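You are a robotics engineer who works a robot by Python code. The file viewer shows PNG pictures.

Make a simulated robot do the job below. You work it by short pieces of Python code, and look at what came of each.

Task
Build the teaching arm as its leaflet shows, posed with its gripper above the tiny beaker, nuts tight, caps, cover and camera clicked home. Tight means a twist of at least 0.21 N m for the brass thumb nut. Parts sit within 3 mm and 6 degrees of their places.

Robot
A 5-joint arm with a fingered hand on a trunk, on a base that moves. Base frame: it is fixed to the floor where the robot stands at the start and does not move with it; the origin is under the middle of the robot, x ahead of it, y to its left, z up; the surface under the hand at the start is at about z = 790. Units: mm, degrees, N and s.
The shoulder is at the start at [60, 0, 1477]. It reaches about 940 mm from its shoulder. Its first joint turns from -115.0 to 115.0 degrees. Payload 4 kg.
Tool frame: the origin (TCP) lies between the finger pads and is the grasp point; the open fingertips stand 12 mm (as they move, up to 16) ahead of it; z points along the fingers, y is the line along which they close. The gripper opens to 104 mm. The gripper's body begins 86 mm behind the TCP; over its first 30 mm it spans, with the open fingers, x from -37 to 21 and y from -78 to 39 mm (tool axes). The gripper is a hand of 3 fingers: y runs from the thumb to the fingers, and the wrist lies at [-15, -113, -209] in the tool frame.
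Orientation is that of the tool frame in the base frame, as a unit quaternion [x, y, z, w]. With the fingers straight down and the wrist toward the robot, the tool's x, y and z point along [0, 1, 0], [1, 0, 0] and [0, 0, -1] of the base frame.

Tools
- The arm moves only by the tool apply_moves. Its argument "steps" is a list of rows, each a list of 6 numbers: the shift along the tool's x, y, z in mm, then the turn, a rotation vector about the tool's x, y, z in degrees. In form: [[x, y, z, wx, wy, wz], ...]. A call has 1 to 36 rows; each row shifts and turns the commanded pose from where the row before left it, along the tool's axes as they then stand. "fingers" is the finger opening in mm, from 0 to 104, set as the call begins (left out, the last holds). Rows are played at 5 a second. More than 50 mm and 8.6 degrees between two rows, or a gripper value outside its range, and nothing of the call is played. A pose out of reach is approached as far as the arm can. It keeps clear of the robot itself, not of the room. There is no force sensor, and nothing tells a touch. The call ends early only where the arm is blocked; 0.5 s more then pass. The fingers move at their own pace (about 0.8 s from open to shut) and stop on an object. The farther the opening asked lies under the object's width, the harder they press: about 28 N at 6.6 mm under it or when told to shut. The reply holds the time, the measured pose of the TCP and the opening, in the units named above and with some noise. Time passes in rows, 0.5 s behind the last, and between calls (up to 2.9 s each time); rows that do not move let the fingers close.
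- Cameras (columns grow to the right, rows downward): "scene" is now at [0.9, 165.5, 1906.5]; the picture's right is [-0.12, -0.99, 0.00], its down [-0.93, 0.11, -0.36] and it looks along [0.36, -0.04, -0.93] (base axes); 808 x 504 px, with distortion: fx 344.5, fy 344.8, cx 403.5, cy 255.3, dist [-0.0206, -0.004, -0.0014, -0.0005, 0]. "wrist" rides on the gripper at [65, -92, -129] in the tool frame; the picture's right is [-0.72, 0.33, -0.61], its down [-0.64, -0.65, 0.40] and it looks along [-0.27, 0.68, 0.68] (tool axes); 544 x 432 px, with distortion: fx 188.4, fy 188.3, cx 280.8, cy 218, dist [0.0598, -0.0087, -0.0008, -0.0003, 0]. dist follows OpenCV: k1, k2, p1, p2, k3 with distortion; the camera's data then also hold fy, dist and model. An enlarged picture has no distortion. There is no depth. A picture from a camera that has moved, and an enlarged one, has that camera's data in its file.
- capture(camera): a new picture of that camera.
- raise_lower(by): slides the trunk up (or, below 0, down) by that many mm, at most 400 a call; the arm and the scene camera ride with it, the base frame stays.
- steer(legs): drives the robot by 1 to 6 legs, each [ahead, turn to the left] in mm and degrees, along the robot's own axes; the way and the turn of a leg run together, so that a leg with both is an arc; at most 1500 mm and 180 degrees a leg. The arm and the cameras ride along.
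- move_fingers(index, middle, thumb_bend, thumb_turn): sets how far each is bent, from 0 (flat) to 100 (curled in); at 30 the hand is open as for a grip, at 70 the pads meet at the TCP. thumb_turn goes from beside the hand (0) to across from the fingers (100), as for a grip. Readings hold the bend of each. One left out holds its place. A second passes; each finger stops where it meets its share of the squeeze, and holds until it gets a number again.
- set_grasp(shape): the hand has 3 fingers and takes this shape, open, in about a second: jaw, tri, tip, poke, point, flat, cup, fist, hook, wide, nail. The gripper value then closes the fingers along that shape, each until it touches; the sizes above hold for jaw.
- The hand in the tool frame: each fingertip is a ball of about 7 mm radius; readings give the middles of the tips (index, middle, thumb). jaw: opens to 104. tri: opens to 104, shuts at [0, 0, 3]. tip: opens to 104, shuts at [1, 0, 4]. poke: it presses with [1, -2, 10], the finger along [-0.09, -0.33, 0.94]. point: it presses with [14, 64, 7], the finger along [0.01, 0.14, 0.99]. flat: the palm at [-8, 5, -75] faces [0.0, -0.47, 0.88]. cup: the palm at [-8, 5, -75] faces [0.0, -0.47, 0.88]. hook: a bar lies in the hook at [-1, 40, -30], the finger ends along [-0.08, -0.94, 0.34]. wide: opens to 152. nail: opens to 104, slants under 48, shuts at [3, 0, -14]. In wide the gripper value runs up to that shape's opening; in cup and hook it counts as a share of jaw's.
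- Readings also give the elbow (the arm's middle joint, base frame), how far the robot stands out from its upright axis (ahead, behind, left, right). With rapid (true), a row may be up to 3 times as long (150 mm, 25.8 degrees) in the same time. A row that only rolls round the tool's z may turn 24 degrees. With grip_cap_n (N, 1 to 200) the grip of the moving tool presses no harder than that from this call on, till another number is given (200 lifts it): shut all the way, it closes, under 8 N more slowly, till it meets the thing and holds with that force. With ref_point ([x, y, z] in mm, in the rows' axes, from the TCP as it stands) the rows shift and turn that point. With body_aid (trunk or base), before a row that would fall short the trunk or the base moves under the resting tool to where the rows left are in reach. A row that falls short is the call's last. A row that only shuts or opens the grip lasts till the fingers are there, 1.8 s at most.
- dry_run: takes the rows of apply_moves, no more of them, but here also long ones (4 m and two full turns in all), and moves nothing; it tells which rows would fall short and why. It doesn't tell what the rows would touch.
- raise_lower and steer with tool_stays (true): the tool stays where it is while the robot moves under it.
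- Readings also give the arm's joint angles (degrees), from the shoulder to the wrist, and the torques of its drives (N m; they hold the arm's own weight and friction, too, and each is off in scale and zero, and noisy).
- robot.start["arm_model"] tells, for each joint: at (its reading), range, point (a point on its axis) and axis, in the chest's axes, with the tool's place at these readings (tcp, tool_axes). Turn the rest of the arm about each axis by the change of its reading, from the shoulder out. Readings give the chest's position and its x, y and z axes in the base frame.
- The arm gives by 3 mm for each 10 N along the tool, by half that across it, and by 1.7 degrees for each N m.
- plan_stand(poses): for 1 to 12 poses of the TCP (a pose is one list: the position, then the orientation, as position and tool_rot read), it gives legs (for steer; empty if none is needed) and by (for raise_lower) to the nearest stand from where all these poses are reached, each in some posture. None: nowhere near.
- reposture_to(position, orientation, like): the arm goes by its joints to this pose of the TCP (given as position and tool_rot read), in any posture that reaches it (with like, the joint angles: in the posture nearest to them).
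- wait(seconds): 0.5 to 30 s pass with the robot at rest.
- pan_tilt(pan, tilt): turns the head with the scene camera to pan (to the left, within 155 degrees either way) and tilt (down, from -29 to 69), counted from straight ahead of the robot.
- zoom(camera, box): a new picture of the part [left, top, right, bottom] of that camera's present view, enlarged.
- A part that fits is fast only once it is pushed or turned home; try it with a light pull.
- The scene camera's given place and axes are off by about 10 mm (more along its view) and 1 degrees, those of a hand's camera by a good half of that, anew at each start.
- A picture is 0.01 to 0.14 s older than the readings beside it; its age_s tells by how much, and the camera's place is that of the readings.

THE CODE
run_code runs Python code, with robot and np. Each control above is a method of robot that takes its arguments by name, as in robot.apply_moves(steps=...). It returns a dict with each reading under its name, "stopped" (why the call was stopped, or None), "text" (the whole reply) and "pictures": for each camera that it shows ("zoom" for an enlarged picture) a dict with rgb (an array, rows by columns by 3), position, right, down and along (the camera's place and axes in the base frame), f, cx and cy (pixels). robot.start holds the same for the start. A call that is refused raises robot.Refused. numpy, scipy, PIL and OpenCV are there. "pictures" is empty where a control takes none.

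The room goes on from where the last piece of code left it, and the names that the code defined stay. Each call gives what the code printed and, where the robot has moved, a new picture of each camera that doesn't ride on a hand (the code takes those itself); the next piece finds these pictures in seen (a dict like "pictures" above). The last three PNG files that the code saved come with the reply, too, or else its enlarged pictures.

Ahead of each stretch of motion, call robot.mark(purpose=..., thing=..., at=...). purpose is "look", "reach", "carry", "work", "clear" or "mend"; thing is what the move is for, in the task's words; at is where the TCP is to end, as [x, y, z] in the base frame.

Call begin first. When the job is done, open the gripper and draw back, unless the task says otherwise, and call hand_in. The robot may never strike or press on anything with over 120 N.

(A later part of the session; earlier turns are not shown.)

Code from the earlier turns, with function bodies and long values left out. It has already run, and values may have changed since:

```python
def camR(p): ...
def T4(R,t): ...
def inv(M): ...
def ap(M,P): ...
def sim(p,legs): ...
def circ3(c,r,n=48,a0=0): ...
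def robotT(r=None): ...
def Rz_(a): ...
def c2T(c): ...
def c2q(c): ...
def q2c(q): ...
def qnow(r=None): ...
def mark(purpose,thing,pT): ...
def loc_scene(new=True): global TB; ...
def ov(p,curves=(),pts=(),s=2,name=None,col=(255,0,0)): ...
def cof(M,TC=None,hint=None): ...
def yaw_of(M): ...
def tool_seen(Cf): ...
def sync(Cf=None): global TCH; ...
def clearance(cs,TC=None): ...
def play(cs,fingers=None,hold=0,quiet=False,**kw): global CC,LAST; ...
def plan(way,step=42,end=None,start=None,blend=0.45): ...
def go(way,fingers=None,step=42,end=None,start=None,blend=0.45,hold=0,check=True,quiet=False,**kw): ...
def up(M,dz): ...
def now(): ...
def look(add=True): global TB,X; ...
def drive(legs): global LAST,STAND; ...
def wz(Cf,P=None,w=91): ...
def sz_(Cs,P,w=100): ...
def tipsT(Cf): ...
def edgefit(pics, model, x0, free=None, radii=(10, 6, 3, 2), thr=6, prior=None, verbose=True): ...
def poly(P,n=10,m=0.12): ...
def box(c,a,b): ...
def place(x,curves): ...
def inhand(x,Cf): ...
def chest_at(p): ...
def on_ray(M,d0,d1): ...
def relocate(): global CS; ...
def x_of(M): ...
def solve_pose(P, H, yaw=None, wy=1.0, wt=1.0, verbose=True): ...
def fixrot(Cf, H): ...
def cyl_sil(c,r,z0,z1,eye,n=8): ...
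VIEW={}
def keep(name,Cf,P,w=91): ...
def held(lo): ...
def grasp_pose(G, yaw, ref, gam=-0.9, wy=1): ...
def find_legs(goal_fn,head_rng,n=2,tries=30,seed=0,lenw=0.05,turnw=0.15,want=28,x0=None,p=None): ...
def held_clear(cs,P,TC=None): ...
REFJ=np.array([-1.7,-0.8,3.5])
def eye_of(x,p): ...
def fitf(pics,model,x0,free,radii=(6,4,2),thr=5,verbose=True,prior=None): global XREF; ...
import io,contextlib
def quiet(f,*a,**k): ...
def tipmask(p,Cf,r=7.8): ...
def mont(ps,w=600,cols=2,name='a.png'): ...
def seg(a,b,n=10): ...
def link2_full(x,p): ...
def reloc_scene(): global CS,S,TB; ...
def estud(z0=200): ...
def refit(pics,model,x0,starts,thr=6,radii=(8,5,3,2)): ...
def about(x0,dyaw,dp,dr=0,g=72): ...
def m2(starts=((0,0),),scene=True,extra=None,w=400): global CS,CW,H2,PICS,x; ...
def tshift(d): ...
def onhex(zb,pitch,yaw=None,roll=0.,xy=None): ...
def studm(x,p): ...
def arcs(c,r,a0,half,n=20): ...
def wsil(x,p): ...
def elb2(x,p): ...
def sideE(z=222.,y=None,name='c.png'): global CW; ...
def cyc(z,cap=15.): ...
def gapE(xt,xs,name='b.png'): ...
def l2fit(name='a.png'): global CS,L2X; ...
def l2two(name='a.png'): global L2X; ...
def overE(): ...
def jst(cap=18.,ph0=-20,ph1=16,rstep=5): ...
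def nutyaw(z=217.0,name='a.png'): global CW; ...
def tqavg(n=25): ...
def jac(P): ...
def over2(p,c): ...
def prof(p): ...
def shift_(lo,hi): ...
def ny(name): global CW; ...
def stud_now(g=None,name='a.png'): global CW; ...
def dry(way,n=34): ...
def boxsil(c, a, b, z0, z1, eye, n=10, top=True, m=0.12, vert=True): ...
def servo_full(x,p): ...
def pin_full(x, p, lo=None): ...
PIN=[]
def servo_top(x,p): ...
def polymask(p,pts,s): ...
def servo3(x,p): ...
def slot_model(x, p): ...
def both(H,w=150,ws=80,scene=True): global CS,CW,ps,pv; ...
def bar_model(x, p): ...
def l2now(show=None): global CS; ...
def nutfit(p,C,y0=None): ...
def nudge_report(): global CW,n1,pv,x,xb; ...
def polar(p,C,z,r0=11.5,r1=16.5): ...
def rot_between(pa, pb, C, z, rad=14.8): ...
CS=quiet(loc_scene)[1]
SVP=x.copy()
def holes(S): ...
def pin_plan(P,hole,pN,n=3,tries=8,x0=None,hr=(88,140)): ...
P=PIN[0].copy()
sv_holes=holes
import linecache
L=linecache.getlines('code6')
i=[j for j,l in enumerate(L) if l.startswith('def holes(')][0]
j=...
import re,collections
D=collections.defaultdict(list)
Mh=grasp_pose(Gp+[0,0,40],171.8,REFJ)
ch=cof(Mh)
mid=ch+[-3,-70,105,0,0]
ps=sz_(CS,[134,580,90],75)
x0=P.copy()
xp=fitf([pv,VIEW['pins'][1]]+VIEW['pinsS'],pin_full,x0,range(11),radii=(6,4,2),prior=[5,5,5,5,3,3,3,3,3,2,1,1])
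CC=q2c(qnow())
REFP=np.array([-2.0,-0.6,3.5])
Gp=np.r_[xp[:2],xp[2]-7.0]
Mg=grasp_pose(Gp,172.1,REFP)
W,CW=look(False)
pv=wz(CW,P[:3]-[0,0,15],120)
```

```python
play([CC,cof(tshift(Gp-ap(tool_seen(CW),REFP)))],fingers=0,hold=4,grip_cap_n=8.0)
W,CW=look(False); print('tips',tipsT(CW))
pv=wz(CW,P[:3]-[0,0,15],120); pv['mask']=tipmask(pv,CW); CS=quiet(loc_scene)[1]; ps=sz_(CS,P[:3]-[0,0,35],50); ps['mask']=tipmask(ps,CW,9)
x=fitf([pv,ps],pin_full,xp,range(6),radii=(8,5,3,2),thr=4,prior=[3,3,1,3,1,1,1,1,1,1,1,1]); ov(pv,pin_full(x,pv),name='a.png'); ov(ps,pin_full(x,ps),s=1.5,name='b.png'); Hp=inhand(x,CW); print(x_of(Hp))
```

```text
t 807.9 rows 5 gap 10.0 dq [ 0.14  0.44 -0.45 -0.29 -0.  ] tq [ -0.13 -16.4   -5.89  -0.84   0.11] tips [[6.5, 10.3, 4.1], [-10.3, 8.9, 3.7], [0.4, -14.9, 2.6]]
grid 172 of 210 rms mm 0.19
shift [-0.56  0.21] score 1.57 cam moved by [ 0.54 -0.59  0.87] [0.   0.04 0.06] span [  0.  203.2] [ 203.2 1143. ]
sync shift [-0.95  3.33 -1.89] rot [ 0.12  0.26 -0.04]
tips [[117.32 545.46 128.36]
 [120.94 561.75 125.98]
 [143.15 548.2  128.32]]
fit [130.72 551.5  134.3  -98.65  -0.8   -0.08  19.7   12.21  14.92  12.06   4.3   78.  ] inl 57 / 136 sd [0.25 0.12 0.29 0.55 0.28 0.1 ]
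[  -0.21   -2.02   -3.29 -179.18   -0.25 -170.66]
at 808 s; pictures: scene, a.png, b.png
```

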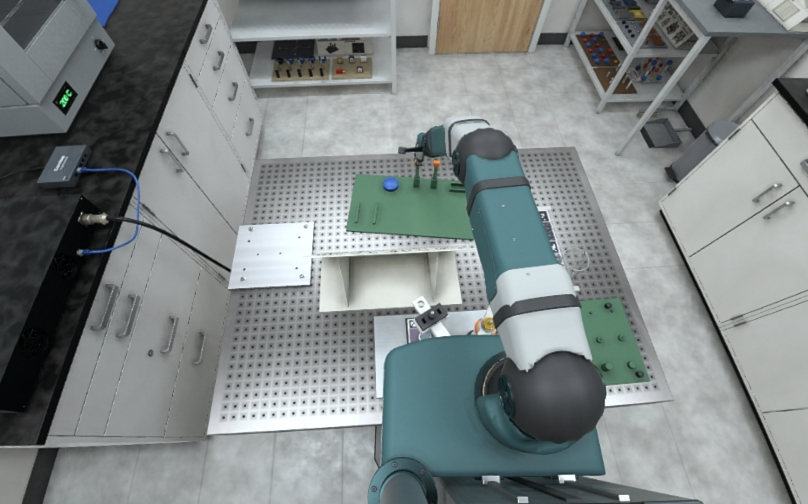

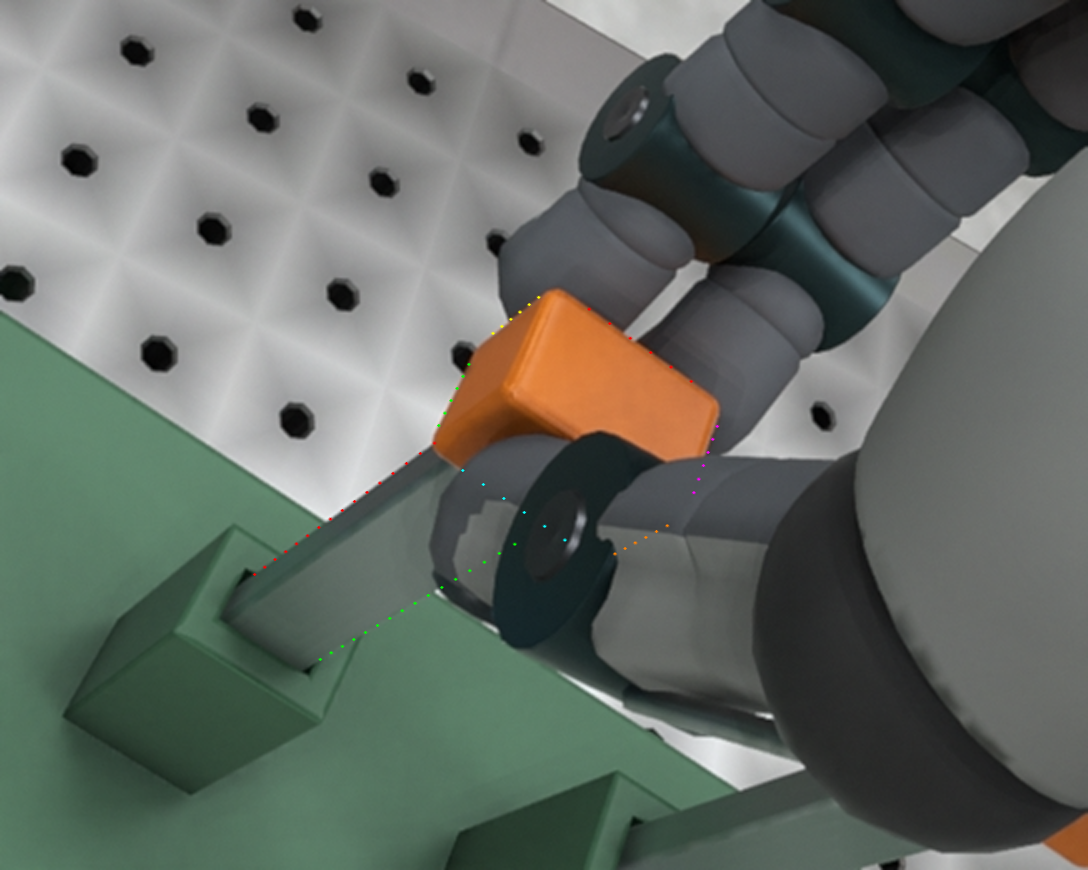

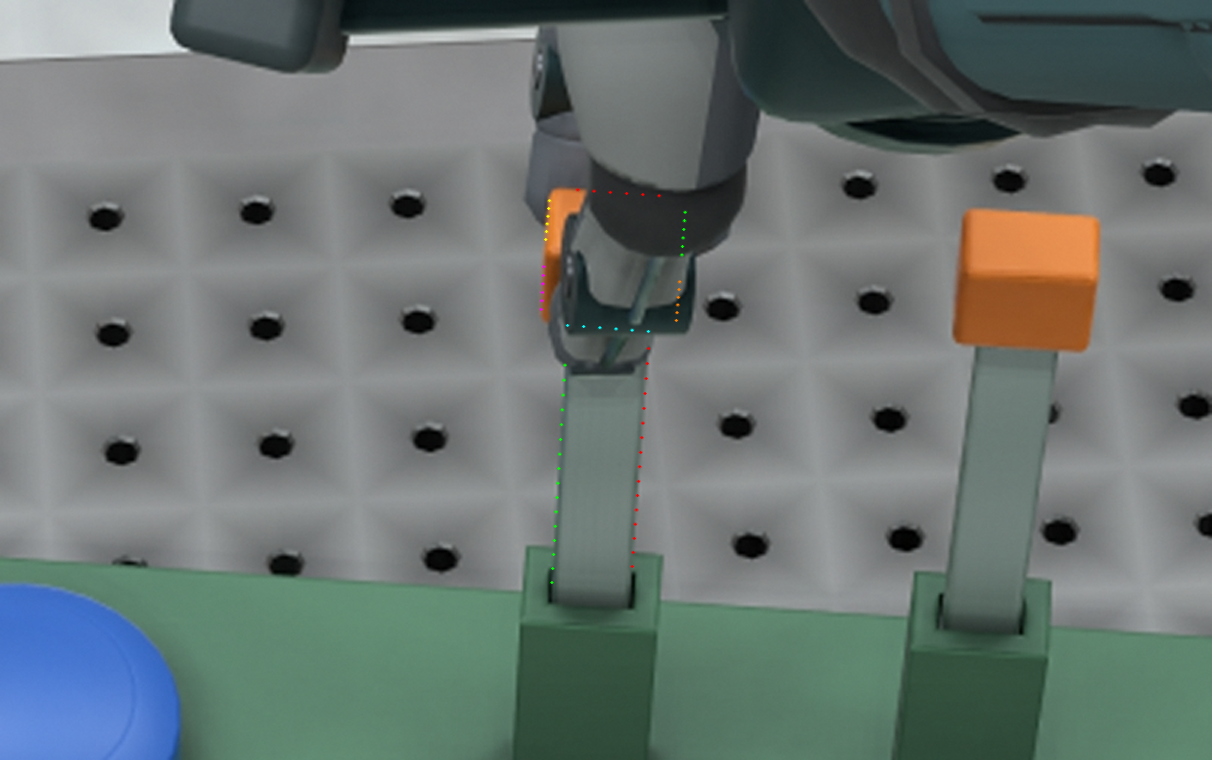

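```python
Hp=fixrot(CW,Hp); hs=sv_holes(SVP); HOLE=hs[1]
Mq=T4(Rz_(SVP[3]-90),HOLE+[0,0,128])@inv(Hp)
lB=find_legs(on_ray(Mq,450,630),(88,140),n=2,want=22,tries=5,x0=[[-330,-80],[-430,-5]]); pq=sim(robotT(),lB)[-1]; cq=cof(up(Mq,85),chest_at(pq)); print(cq,c2q(cq),(TCH@c2T(cq))[:3,3])
mark('carry','finger pin 1',Mq[:3,3])
a=cof(tshift([0.5,0,62])); b=cof(tshift([3,0,175]))
cs=plan([a,b,cq],step=44,start=8); print(np.array([(TCH@c2T(c))[:3,3] for c in cs]).round(1))
print(clearance(cs),held_clear(cs[4:],ap(Hp,np.array([[0,0,-126.],[0,0,-60]]))))
```

```text
legs [[-317.2, -82.0], [-436.3, -6.2]] ({'leg': 21, 'column': 96, 'bench': 59}, array([1141.15,  -18.86,   87.94])) miss [-0.18  0.  ]
[ 43.62 584.82  89.97 141.89  15.38] [-43.62  42.13  76.42  23.34  15.38] [338.23 159.86 422.47]
[[128.6 551.1 131.1]
 [128.7 551.1 146.4]
 [128.9 551.1 176.4]
 [129.6 551.1 218.4]
 [130.6 550.8 261.6]
 [134.4 535.1 300.5]
 [143.  498.2 319.9]
 [154.5 458.  330.5]
 [168.3 418.6 341.2]
 [184.3 380.  351.9]
 [202.5 342.4 362.7]
 [222.8 306.  373.5]
 [245.2 270.8 384.4]
 [269.7 236.9 395.3]
 [296.  204.6 406.2]
 [321.4 176.7 416.2]
 [338.2 159.9 422.5]]
{'pins': (37, 'palm')} {'leaflet': 193, 'post': 548, 'bigbeaker': 536, 'pins': 3, 'beaker': 520, 'link1': 510, 'link2': 440, 'servo': 478}
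at 808 s; pictures: none, as the robot has not moved
```

```python
play(cs); held(4)
def pin3(x,p):
    ha,hb,ht,sa,sb,Lp=x[6:12]; eye=eye_of(x,p)
    cv=boxsil([0,0],ha,hb,-ht,0,eye,n=6,m=0.2)
    sh=boxsil([0,0],12,5,-Lp+2,-ht-14,eye,top=False,n=30,m=0.02)
    V=np.array(box([0,0,-Lp],12,5))
    for i in range(4):
        u_,v_=V[i],V[(i+1)%4]; nn=np.array([v_[1]-u_[1],u_[0]-v_[0]])
        if nn@(eye[:2]-(u_+v_)[:2]/2)>0: sh.append(u_+(v_-u_)*np.linspace(.2,.8,8 if i%2==0 else 4)[:,None])
    return place(x[:6],cv+[c*[sa/12,sb/5,1] for c in sh])
W,CW=look(); x0=np.r_[x_of(now()@Hp),19.7,12,15,12,5,126]
pv=wz(CW,x0[:3]-[0,0,45],150); pv['mask']=tipmask(pv,CW); CS=quiet(loc_scene)[1]; ps=sz_(CS,x0[:3]-[0,0,62],75); ps['mask']=tipmask(ps,CW,9)
ov(pv,pin3(x0,pv),name='a.png'); ov(ps,pin3(x0,ps),s=1.5,name='b.png')
```

```text
t 811.6 rows 16 gap 8.8 dq [ 0.22 -0.33  0.78 -0.54 -0.38] tq [ -0.96 -14.17  -7.12  -0.65   0.1 ] tips [[6.5, 10.3, 4.1], [-10.3, 8.9, 3.7], [-0.6, -13.4, 2.6]]
grid 181 of 213 rms mm 0.14
shift [-2.22 -0.81] score 1.69 cam moved by [-0.43 -0.42  0.84] [-0.02  0.1   0.04] span [0. 0.] [584.2 635. ]
sync shift [ 0.71  4.62 -2.69] rot [0.28 0.28 0.19]
at 812 s; pictures: scene, a.png, b.png
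```

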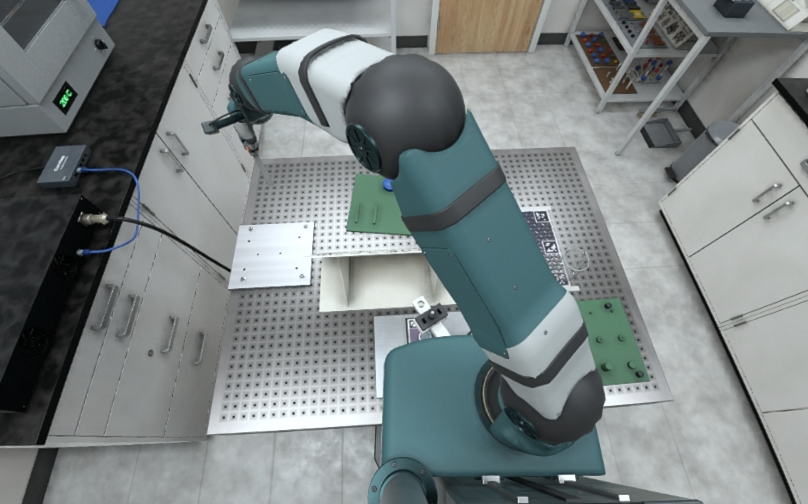

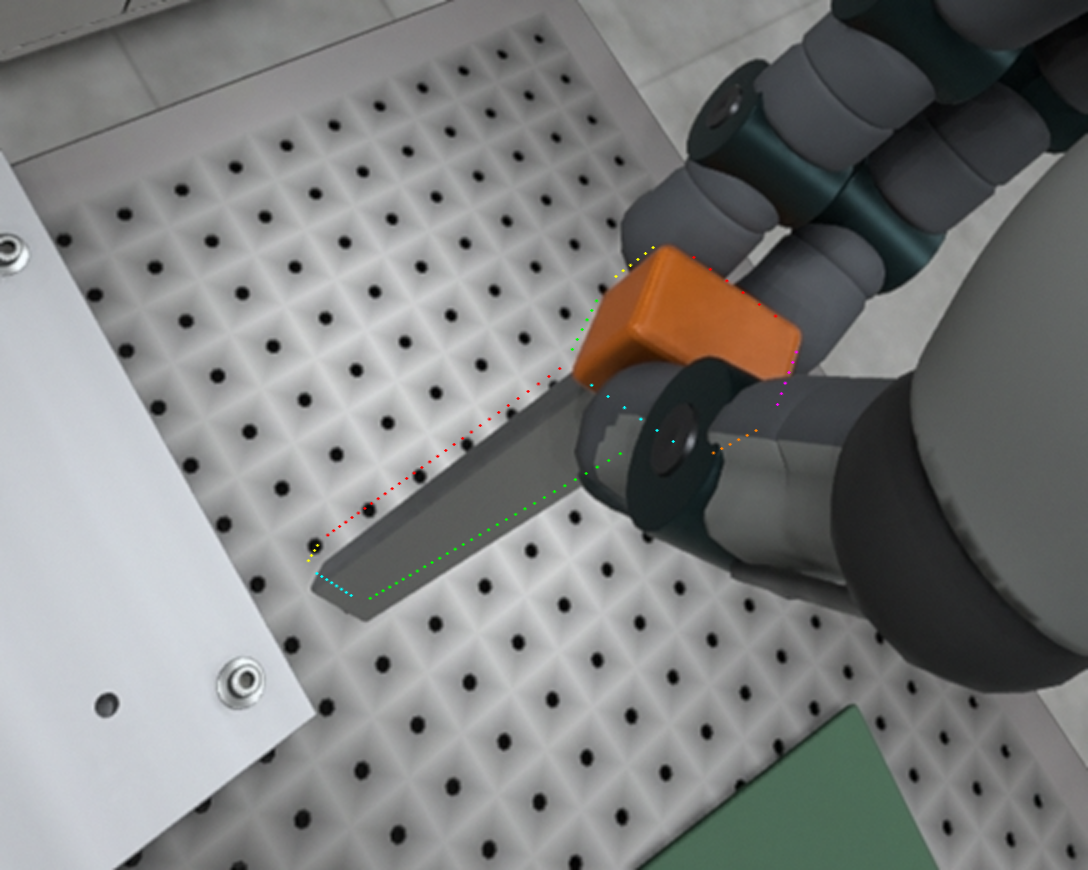

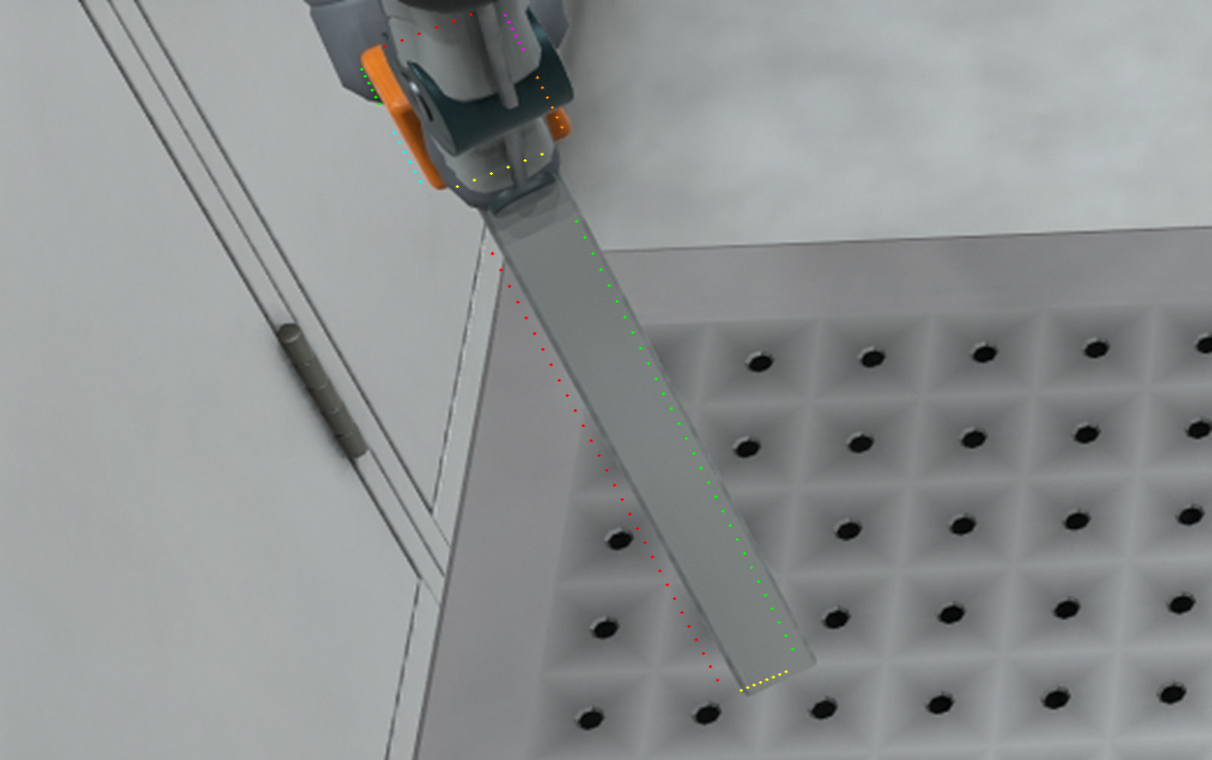

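```python
def multi(pics,model,x0,free,starts,radii=(12,8,5,3,2),thr=4,prior=None):
    best=None
    for dd in starts:
        xs_=x0.copy(); xs_[:6]+=dd; b_=io.StringIO()
        with contextlib.redirect_stdout(b_): xx=fitf(pics,model,xs_,free,radii=radii,thr=thr,prior=prior)
        n=int(b_.getvalue().split('inl')[1].split('/')[0])
        if best is None or n>best[0]: best=(n,xx,b_.getvalue())
    print(best[2].strip()); return best[1]
ST=[np.array([0,0,0,0,a_,b_]) for a_ in (-2,0,2) for b_ in (-1.5,0,1.5)]
xw=multi([pv],pin3,x0,[0,1,2,3,4,5],ST)
x=multi([pv,ps],pin3,xw,[0,1,2,3,4,5,9,10,11],[np.zeros(6)],radii=(10,8,5,3,2))
ov(pv,pin3(x,pv),name='a.png'); ov(ps,pin3(x,ps),s=1.5,name='b.png'); loc_scene();
```

```text
fit [336.74 162.83 419.   -60.68   2.14   0.43  19.7   12.    15.    12.     5.   126.  ] inl 73 / 108 sd [0.54 0.08 0.89 0.97 0.12 0.06]
fit [340.28 162.82 422.62 -68.74   1.17   0.96  19.7   12.    15.    11.77   4.46 130.29] inl 112 / 216 sd [0.17 0.07 0.45 1.55 0.13 0.05 0.12 0.34 0.64]
grid 581 of 1068 rms mm 0.22
shift [0.31 0.04] score 1.21 {'near': (29, 0), 'far': (6, 0), 'right': (11, 0), 'left': (25, 0)}
at 812 s; pictures: a.png, b.png
```

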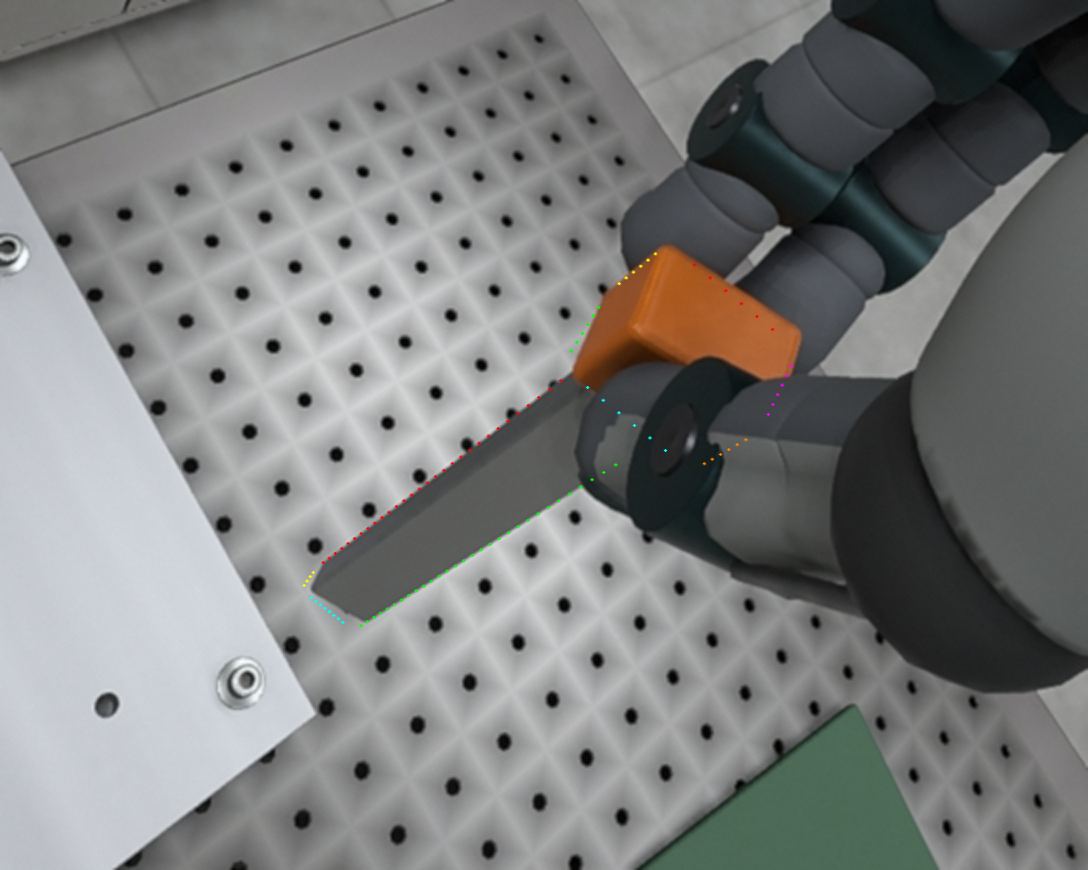

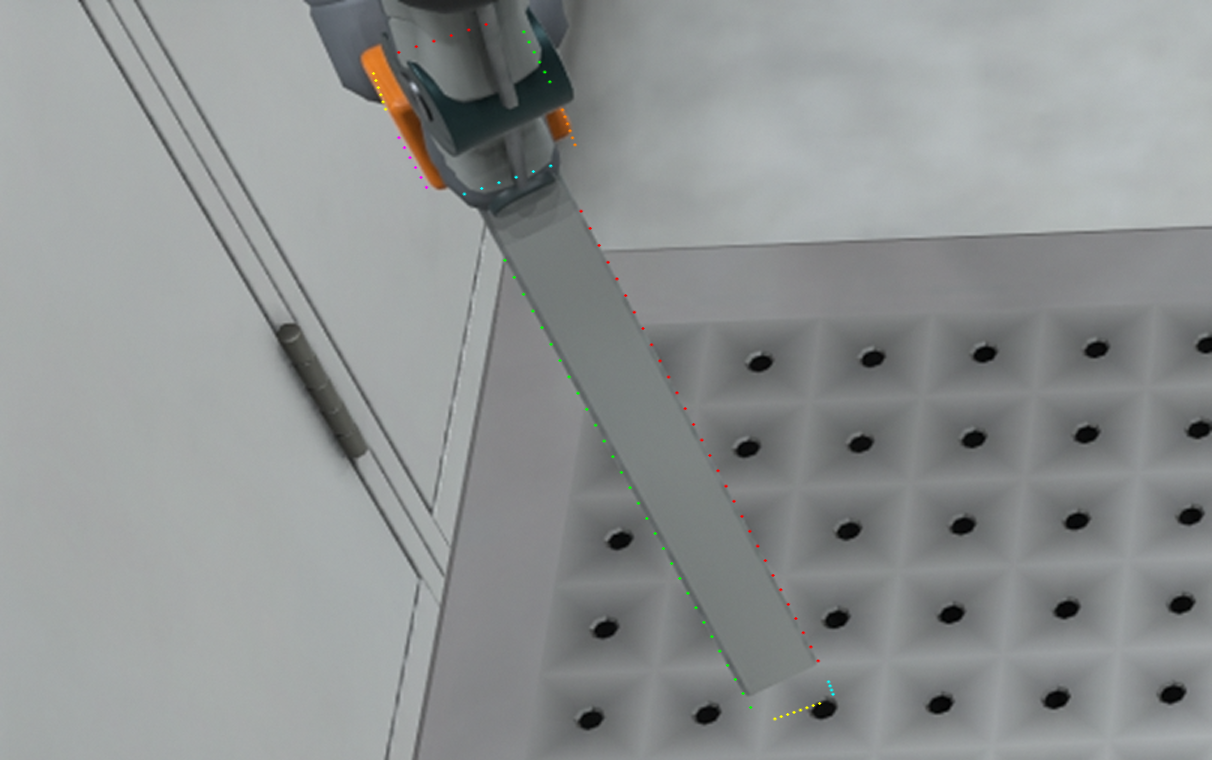

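```python
W,CW=look(); x0=np.r_[x_of(now()@Hp),19.7,12,15,12,5,126]
pv=wz(CW,x0[:3]-[0,0,45],130); pv['mask']=tipmask(pv,CW); CS=quiet(loc_scene)[1]; ps=sz_(CS,x0[:3]-[0,0,62],75); ps['mask']=tipmask(ps,CW,9)
print(x0[:6])
xw=multi([pv],pin3,x0,[0,1,2,3,4,5],ST,prior=[2,2,0.3,1,5,5,1,1,1,1,1,1])
x=multi([pv,ps],pin3,xw,[0,1,2,3,4,5,9,10,11],[np.zeros(6)],radii=(6,5,3,2),prior=[2,2,0.3,0.5,5,5,1,1,1,.5,.5,1])
ov(pv,pin3(x,pv),name='a.png'); ov(ps,pin3(x,ps),s=1.5,name='b.png')
```

```text
grid 180 of 214 rms mm 0.14
shift [-1.99 -0.65] score 1.66 cam moved by [-0.2  -0.28  0.83] [-0.02  0.1   0.04] span [0. 0.] [584.2 635. ]
sync shift [ 0.82  4.69 -2.69] rot [0.28 0.28 0.19]
[341.02 162.42 424.87 -63.33   0.    -0.01]
fit [336.94 162.8  419.36 -61.63   2.11   0.49  19.7   12.    15.    12.     5.   126.  ] inl 79 / 108 sd [0.18 0.07 0.15 0.45 0.08 0.04]
fit [340.3  162.76 424.73 -61.46   1.43   0.78  19.7   12.    15.    11.93   4.49 127.43] inl 134 / 216 sd [0.13 0.06 0.12 0.26 0.1  0.03 0.04 0.11 0.32]
at 812 s; pictures: a.png, b.png
```

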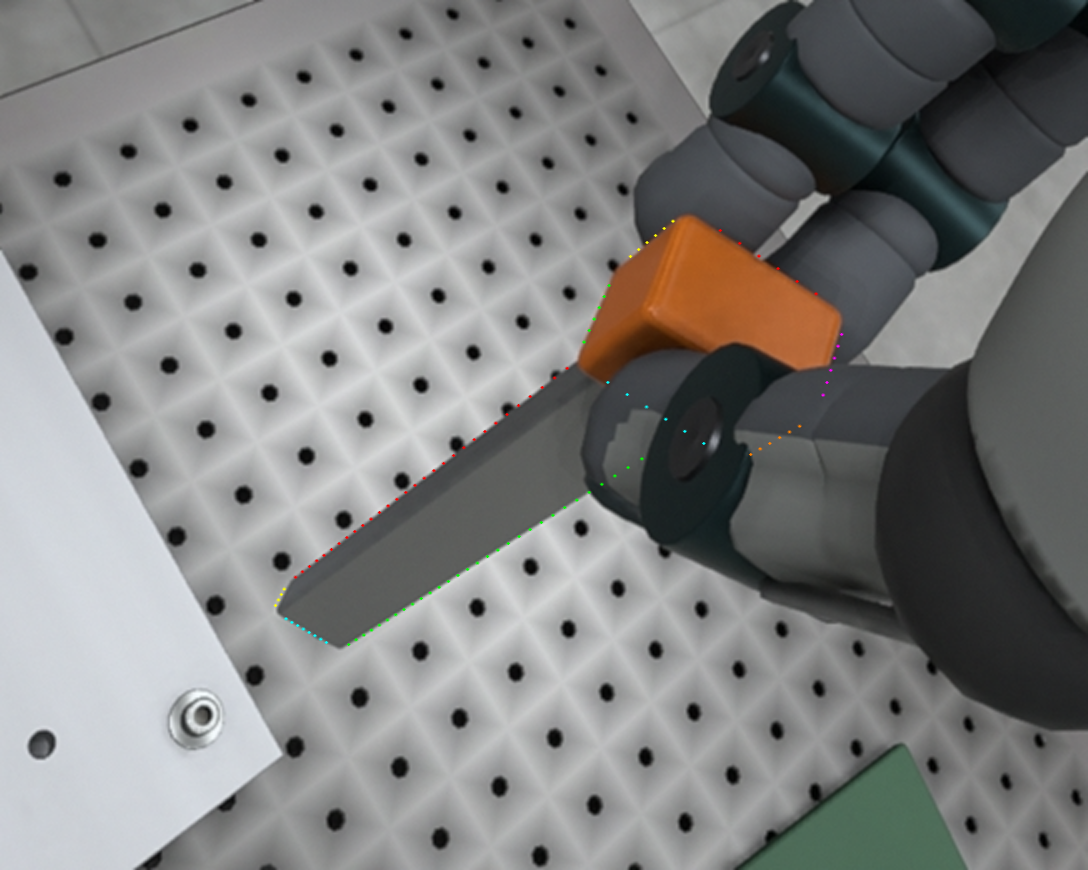

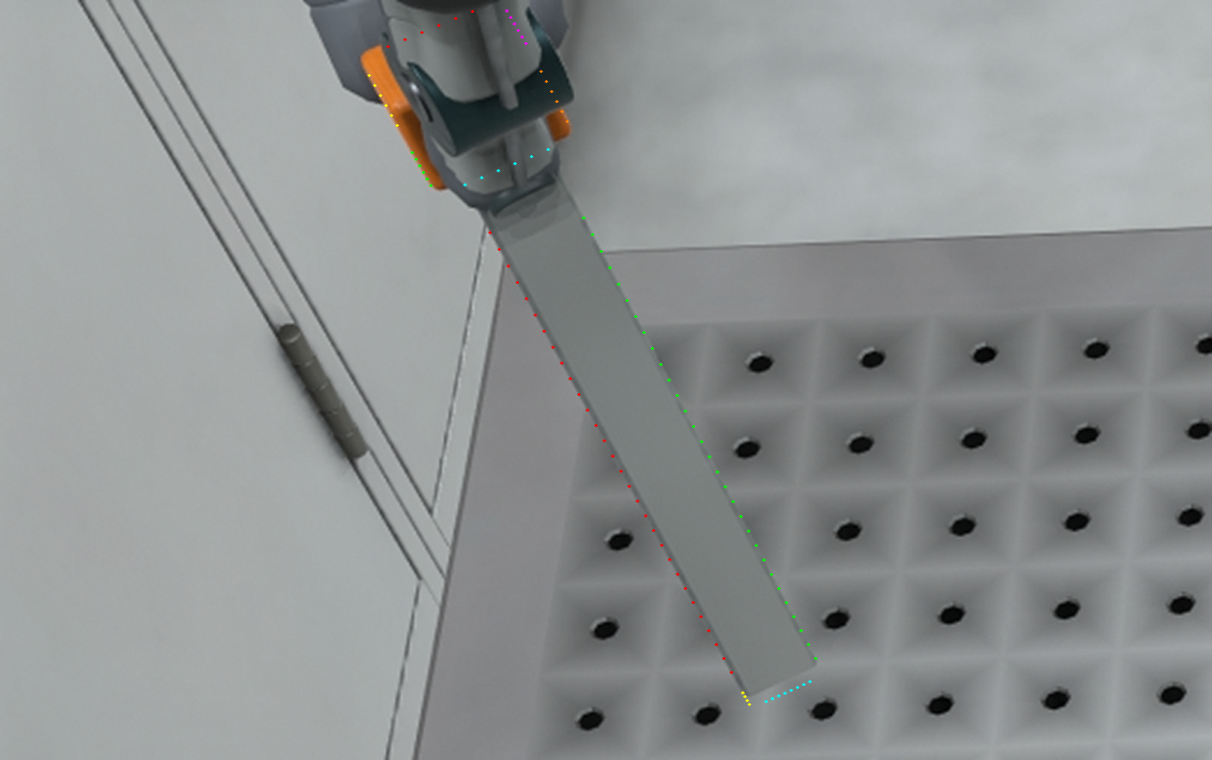

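```python
x[11]=126
x=multi([pv,ps],pin3,x,[0,1,2,3,4,5,9,10],[np.array([0,0,0,0,k,0]) for k in (-1,0,1)],radii=(6,5,3,2),prior=[2,2,0.3,0.5,5,5,1,1,1,.5,.5,1])
PP=x[6:].copy(); Hp=fixrot(CW,inhand(x,CW)); print(x_of(Hp))
ov(ps,pin3(x,ps),s=1.5,name='b.png')
Mq=T4(Rz_(SVP[3]-90),HOLE+[0,0,128])@inv(Hp)
lB=find_legs(on_ray(Mq,450,630),(88,140),n=2,want=22,tries=5,x0=lB); pq=sim(robotT(),lB)[-1]; print(cof(up(Mq,85),chest_at(pq)),CC)
pts=sim(robotT(),[[a/10,t/10] for a,t in lB for _ in range(10)]); print(np.array([ap(chest_at(q_)@c2T(CC)@Hp,[0,0,-126]) for q_ in pts]).round())
```

```text
fit [340.55 162.81 425.36 -61.55   1.21   0.84  19.7   12.    15.    11.95   4.39 126.  ] inl 138 / 216 sd [0.14 0.06 0.1  0.25 0.1  0.03 0.04 0.11]
[  -0.68   -1.8    -3.86  179.26   -1.46 -169.73]
legs [[-326.9, -83.1], [-446.7, -5.1]] ({'leg': 21, 'column': 96, 'bench': 43}, array([1140.13,  -37.81,   87.93])) miss [-0.19  0.  ]
[ 42.57 592.91  87.15 140.53  16.32] [ 43.62 584.82  89.97 141.89  15.38]
[[313. 246. 299.]
 [298. 334. 299.]
 [295. 423. 299.]
 [305. 512. 299.]
 [328. 599. 299.]
 [363. 681. 299.]
 [410. 757. 299.]
 [468. 826. 299.]
 [534. 885. 299.]
 [609. 935. 299.]
 [616. 895. 299.]
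 [622. 855. 299.]
 [628. 815. 299.]
 [634. 775. 299.]
 [639. 734. 299.]
 [644. 694. 299.]
 [649. 654. 299.]
 [653. 613. 299.]
 [657. 573. 299.]
 [661. 533. 299.]]
at 812 s; pictures: b.png
```

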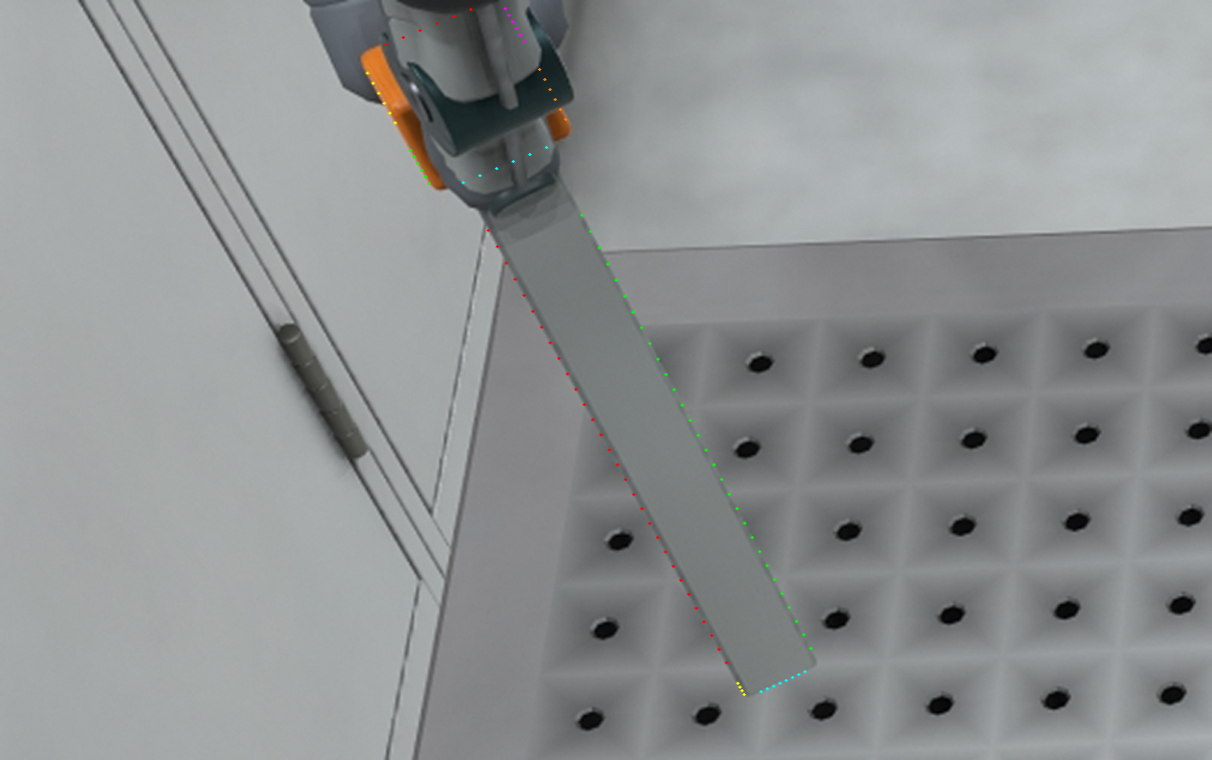

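```python
mark('carry','finger pin 1',Mq[:3,3])
drive(lB); held(4); quiet(relocate); print(robotT())
def pin_meas(H,w=130,ws=75,scene=True,cz=45,st=None):
    global CW,CS,pv,ps
    W,CW=quiet(look,False); x0=np.r_[x_of(now()@H),PP]
    pv=wz(CW,x0[:3]-[0,0,cz],w); pv['mask']=tipmask(pv,CW); CS=quiet(loc_scene)[1]; ps=sz_(CS,x0[:3]-[0,0,70],ws); ps['mask']=tipmask(ps,CW,9)
    x=multi([pv,ps] if scene else [pv],pin3,x0,range(6),[np.zeros(6)] if st is None else st,radii=(8,6,4,3,2),prior=[2,2,0.3,1,3,3,1,1,1,1,1,1])
    ov(pv,pin3(x,pv),name='a.png'); ov(ps,pin3(x,ps),s=1.5,name='b.png')
    tip=place(x[:6],[[[0,0,-126]]])[0][0]; print('tip',tip); return x,fixrot(CW,inhand(x,CW))
x,Hp=pin_meas(Hp,st=[np.array([0,0,0,0,a_,b_]) for a_ in (-1,0,1) for b_ in (-.7,0,.7)]); print(x_of(Hp))
pw=wz(CW,SVP[:3],70); ps2=sz_(CS,SVP[:3],40)
SVP=fitf([pw,ps2]+VIEW['servoIn'],servo_top,SVP,range(6),radii=(4,3,2),thr=4); mont([ov(pw,servo_top(SVP,pw)),ov(ps2,servo_top(SVP,ps2))],w=750,name='c.png')
HOLE=sv_holes(SVP)[1]; Ht=Hp@T4(np.eye(3),[0,0,-126]); M=solve_pose(HOLE+[0,0,10],Ht,SVP[3]-90,wy=0.5); print(cof(M))
```

```text
t 818.4 None {'cut short': 'leg 1'} [1139.03  -38.04   87.76]
robot [1140.13  -38.95   87.79] res [[ 0.01 -0.01 -0.    1.84 -0.13  0.64]
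 [-0.1   0.06  0.03 -0.66  0.02  0.53]]
[1140.13  -38.95   87.79]
fit [ 661.16  532.02  427.09 -148.01    0.42   -0.88   19.7    12.     15.     11.95    4.39  126.  ] inl 144 / 216 sd [0.07 0.13 0.08 0.38 0.08 0.03]
tip [660.   530.21 301.11]
[   0.4    -2.91   -5.53  177.31   -0.97 -171.47]
fit [668.22 533.98 212.25 -61.57  -0.33   0.33  69.57  32.65  12.51  21.01   7.18  12.78  25.09   2.88  57.52  21.73  55.89   8.82  15.  ] inl 225 / 416 sd [0.03 0.02 0.05 0.06 0.11 0.08]
part [ 658.22  552.45  222.37 -149.08    0.15   -0.92] hand tilt [ 9.48 -0.36]
[ 42.55 600.81  10.67 141.62  15.38]
at 818 s; pictures: scene, a.png, b.png, c.png
```

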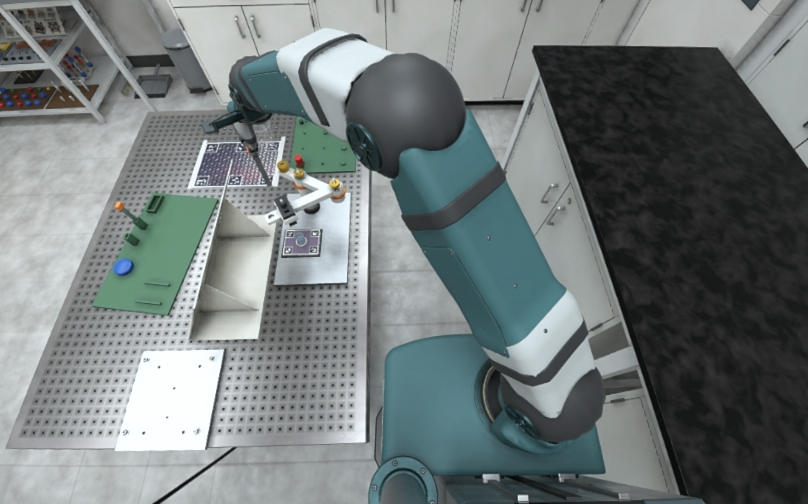

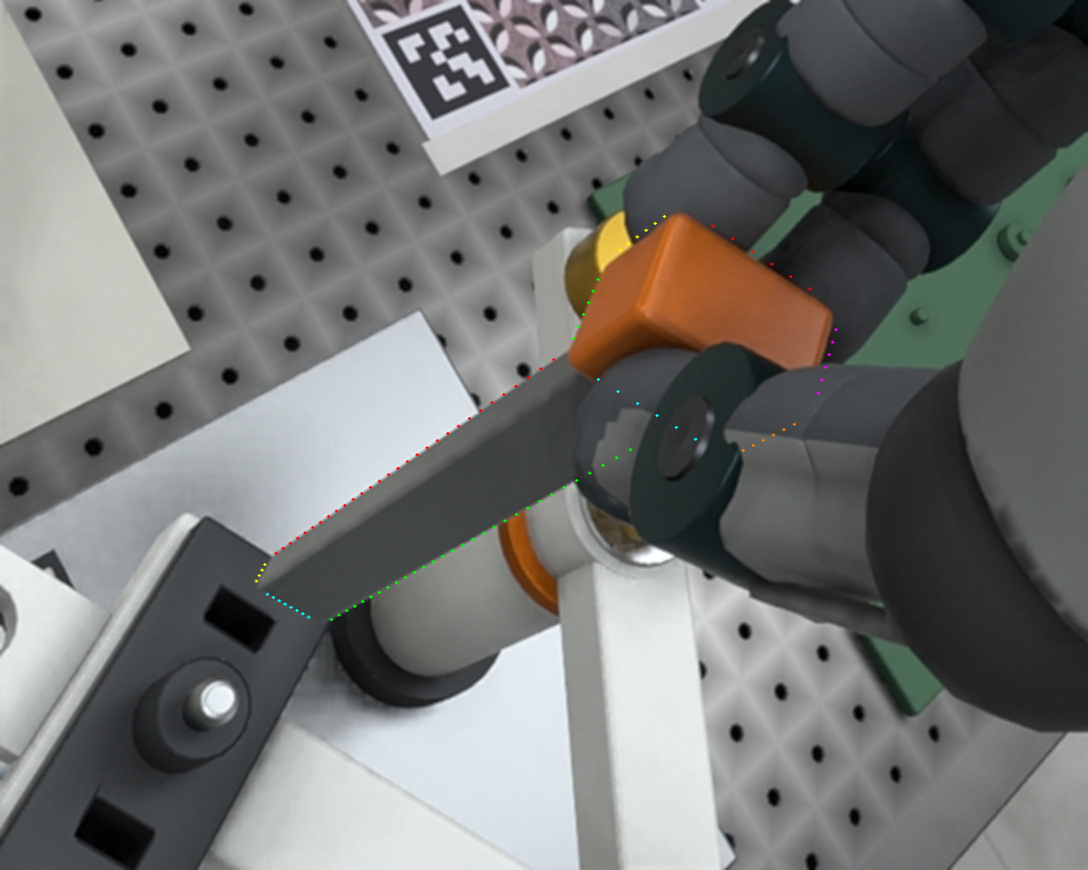

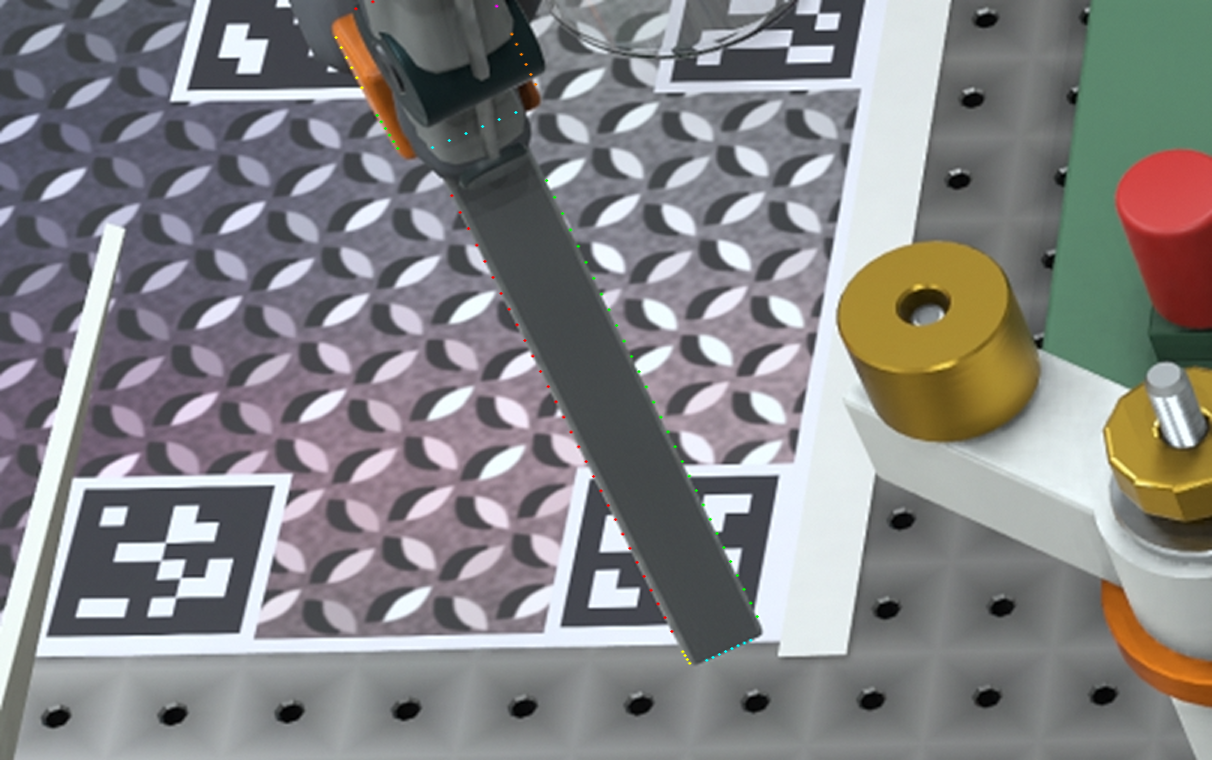

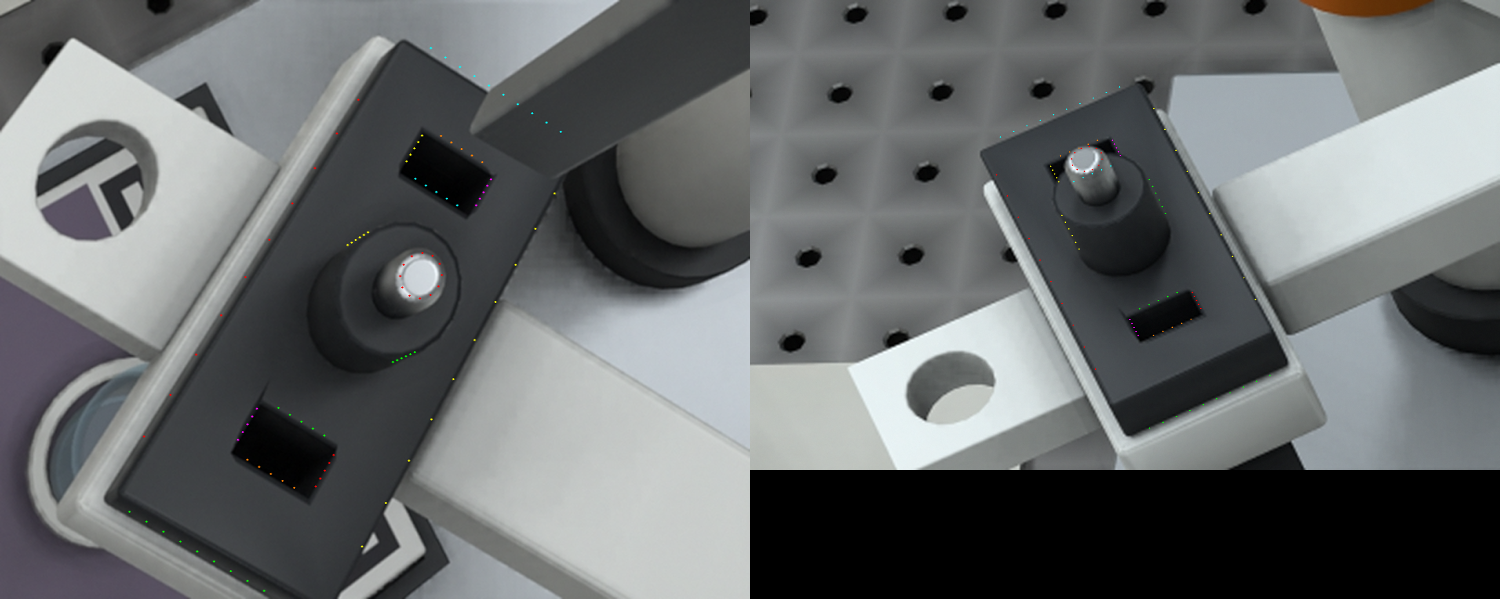

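```python
M=solve_pose(HOLE+[0,0,8],Ht,SVP[3]-90,wy=0.35)
go([up(M,40),M],step=25,end=6)
def align(p,model,x,radii=(6,4,2),thr=4):
    # shift the camera across its view so that a known part lines up in this picture
    R_=camR(p); cv0=model(x,p)
    m=lambda v: [c+R_[:,0]*v[0]+R_[:,1]*v[1] for c in cv0]
    v=edgefit([p],m,np.zeros(2),radii=radii,thr=thr,verbose=False); q=dict(p); q['position']=np.array(p['position'])-R_[:,0]*v[0]-R_[:,1]*v[1]; print('align',v); return q
def servo_ref(x,p):
    a,b,t,hx,ha,hb,zs,rs=x[6:14]; eye=eye_of(x,p); rb,zb=x[17:19]
    return place(x[:6],poly(box([hx,0,0],ha,hb),6,0.2)+poly(box([-hx,0,0],ha,hb),6,0.2)+[circ3([0,0,zs],rs,16)]+cyl_sil([0,0],rb,2,zb-2,eye,6))
def pin_hole(H,st=None):
    global CW,CS,pv,ps,pz1,pz2
    W,CW=quiet(look,False); x0=np.r_[x_of(now()@H),PP]; CS=quiet(loc_scene)[1]
    pv=wz(CW,x0[:3]-[0,0,45],130); pv['mask']=tipmask(pv,CW); ps=sz_(CS,x0[:3]-[0,0,85],85); ps['mask']=tipmask(ps,CW,9)
    c=(HOLE+SVP[:3])/2+[0,0,8]; pz1=wz(CW,c,50); pz2=sz_(CS,c,36)
    q1=align(pz1,servo_ref,SVP); q2=align(pz2,servo_ref,SVP)
    for p_,q_,r_ in ((pv,q1,pz1),(ps,q2,pz2)): p_['position']=np.array(p_['position'])+q_['position']-np.array(r_['position'])
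    pz1,pz2=q1,q2
    x=multi([pv,ps,pz1,pz2],pin3,x0,range(6),[np.zeros(6)] if st is None else st,radii=(8,6,4,3,2),prior=[2,2,1,1,3,3,1,1,1,1,1,1])
    ov(pz1,pin3(x,pz1)+servo_ref(SVP,pz1),name='a.png'); ov(pz2,pin3(x,pz2)+servo_ref(SVP,pz2),s=1.5,name='b.png'); ov(pv,pin3(x,pv),name='c.png')
    tip=place(x[:6],[[[0,0,-126]]])[0][0]; print('tip rel. hole (wide, thin, up)',Rz_(SVP[3]-90).T@(tip-HOLE),'yaw err %.1f'%(x[3]-SVP[3]+90)); return x,fixrot(CW,inhand(x,CW))
x,Hp=pin_hole(Hp); print(x_of(Hp))
```

```text
part [ 658.22  552.45  220.37 -148.52    0.09   -0.56] hand tilt [ 9.12 -0.45]
clear {}
t 819.7 rows 5 gap 10.5 dq [ 0.14 -0.06  0.25 -0.2  -0.18] tq [ -0.09 -15.59  -6.28  -0.88   0.04] tips [[6.0, 9.7, 4.7], [-10.5, 10.4, 2.8], [-0.2, -14.6, 1.8]]
align [-0.27  0.32]
align [-0.32  0.37]
fit [ 657.65  555.84  346.61 -150.59    1.13    0.45   19.7    12.     15.     11.95    4.39  126.  ] inl 168 / 432 sd [0.06 0.14 0.09 0.44 0.07 0.03]
tip rel. hole (wide, thin, up) [-2.14 -0.78  8.27] yaw err 1.0
[   0.01   -1.33   -4.67  179.53   -1.68 -170.43]
at 820 s; pictures: scene, a.png, b.png, c.png
```

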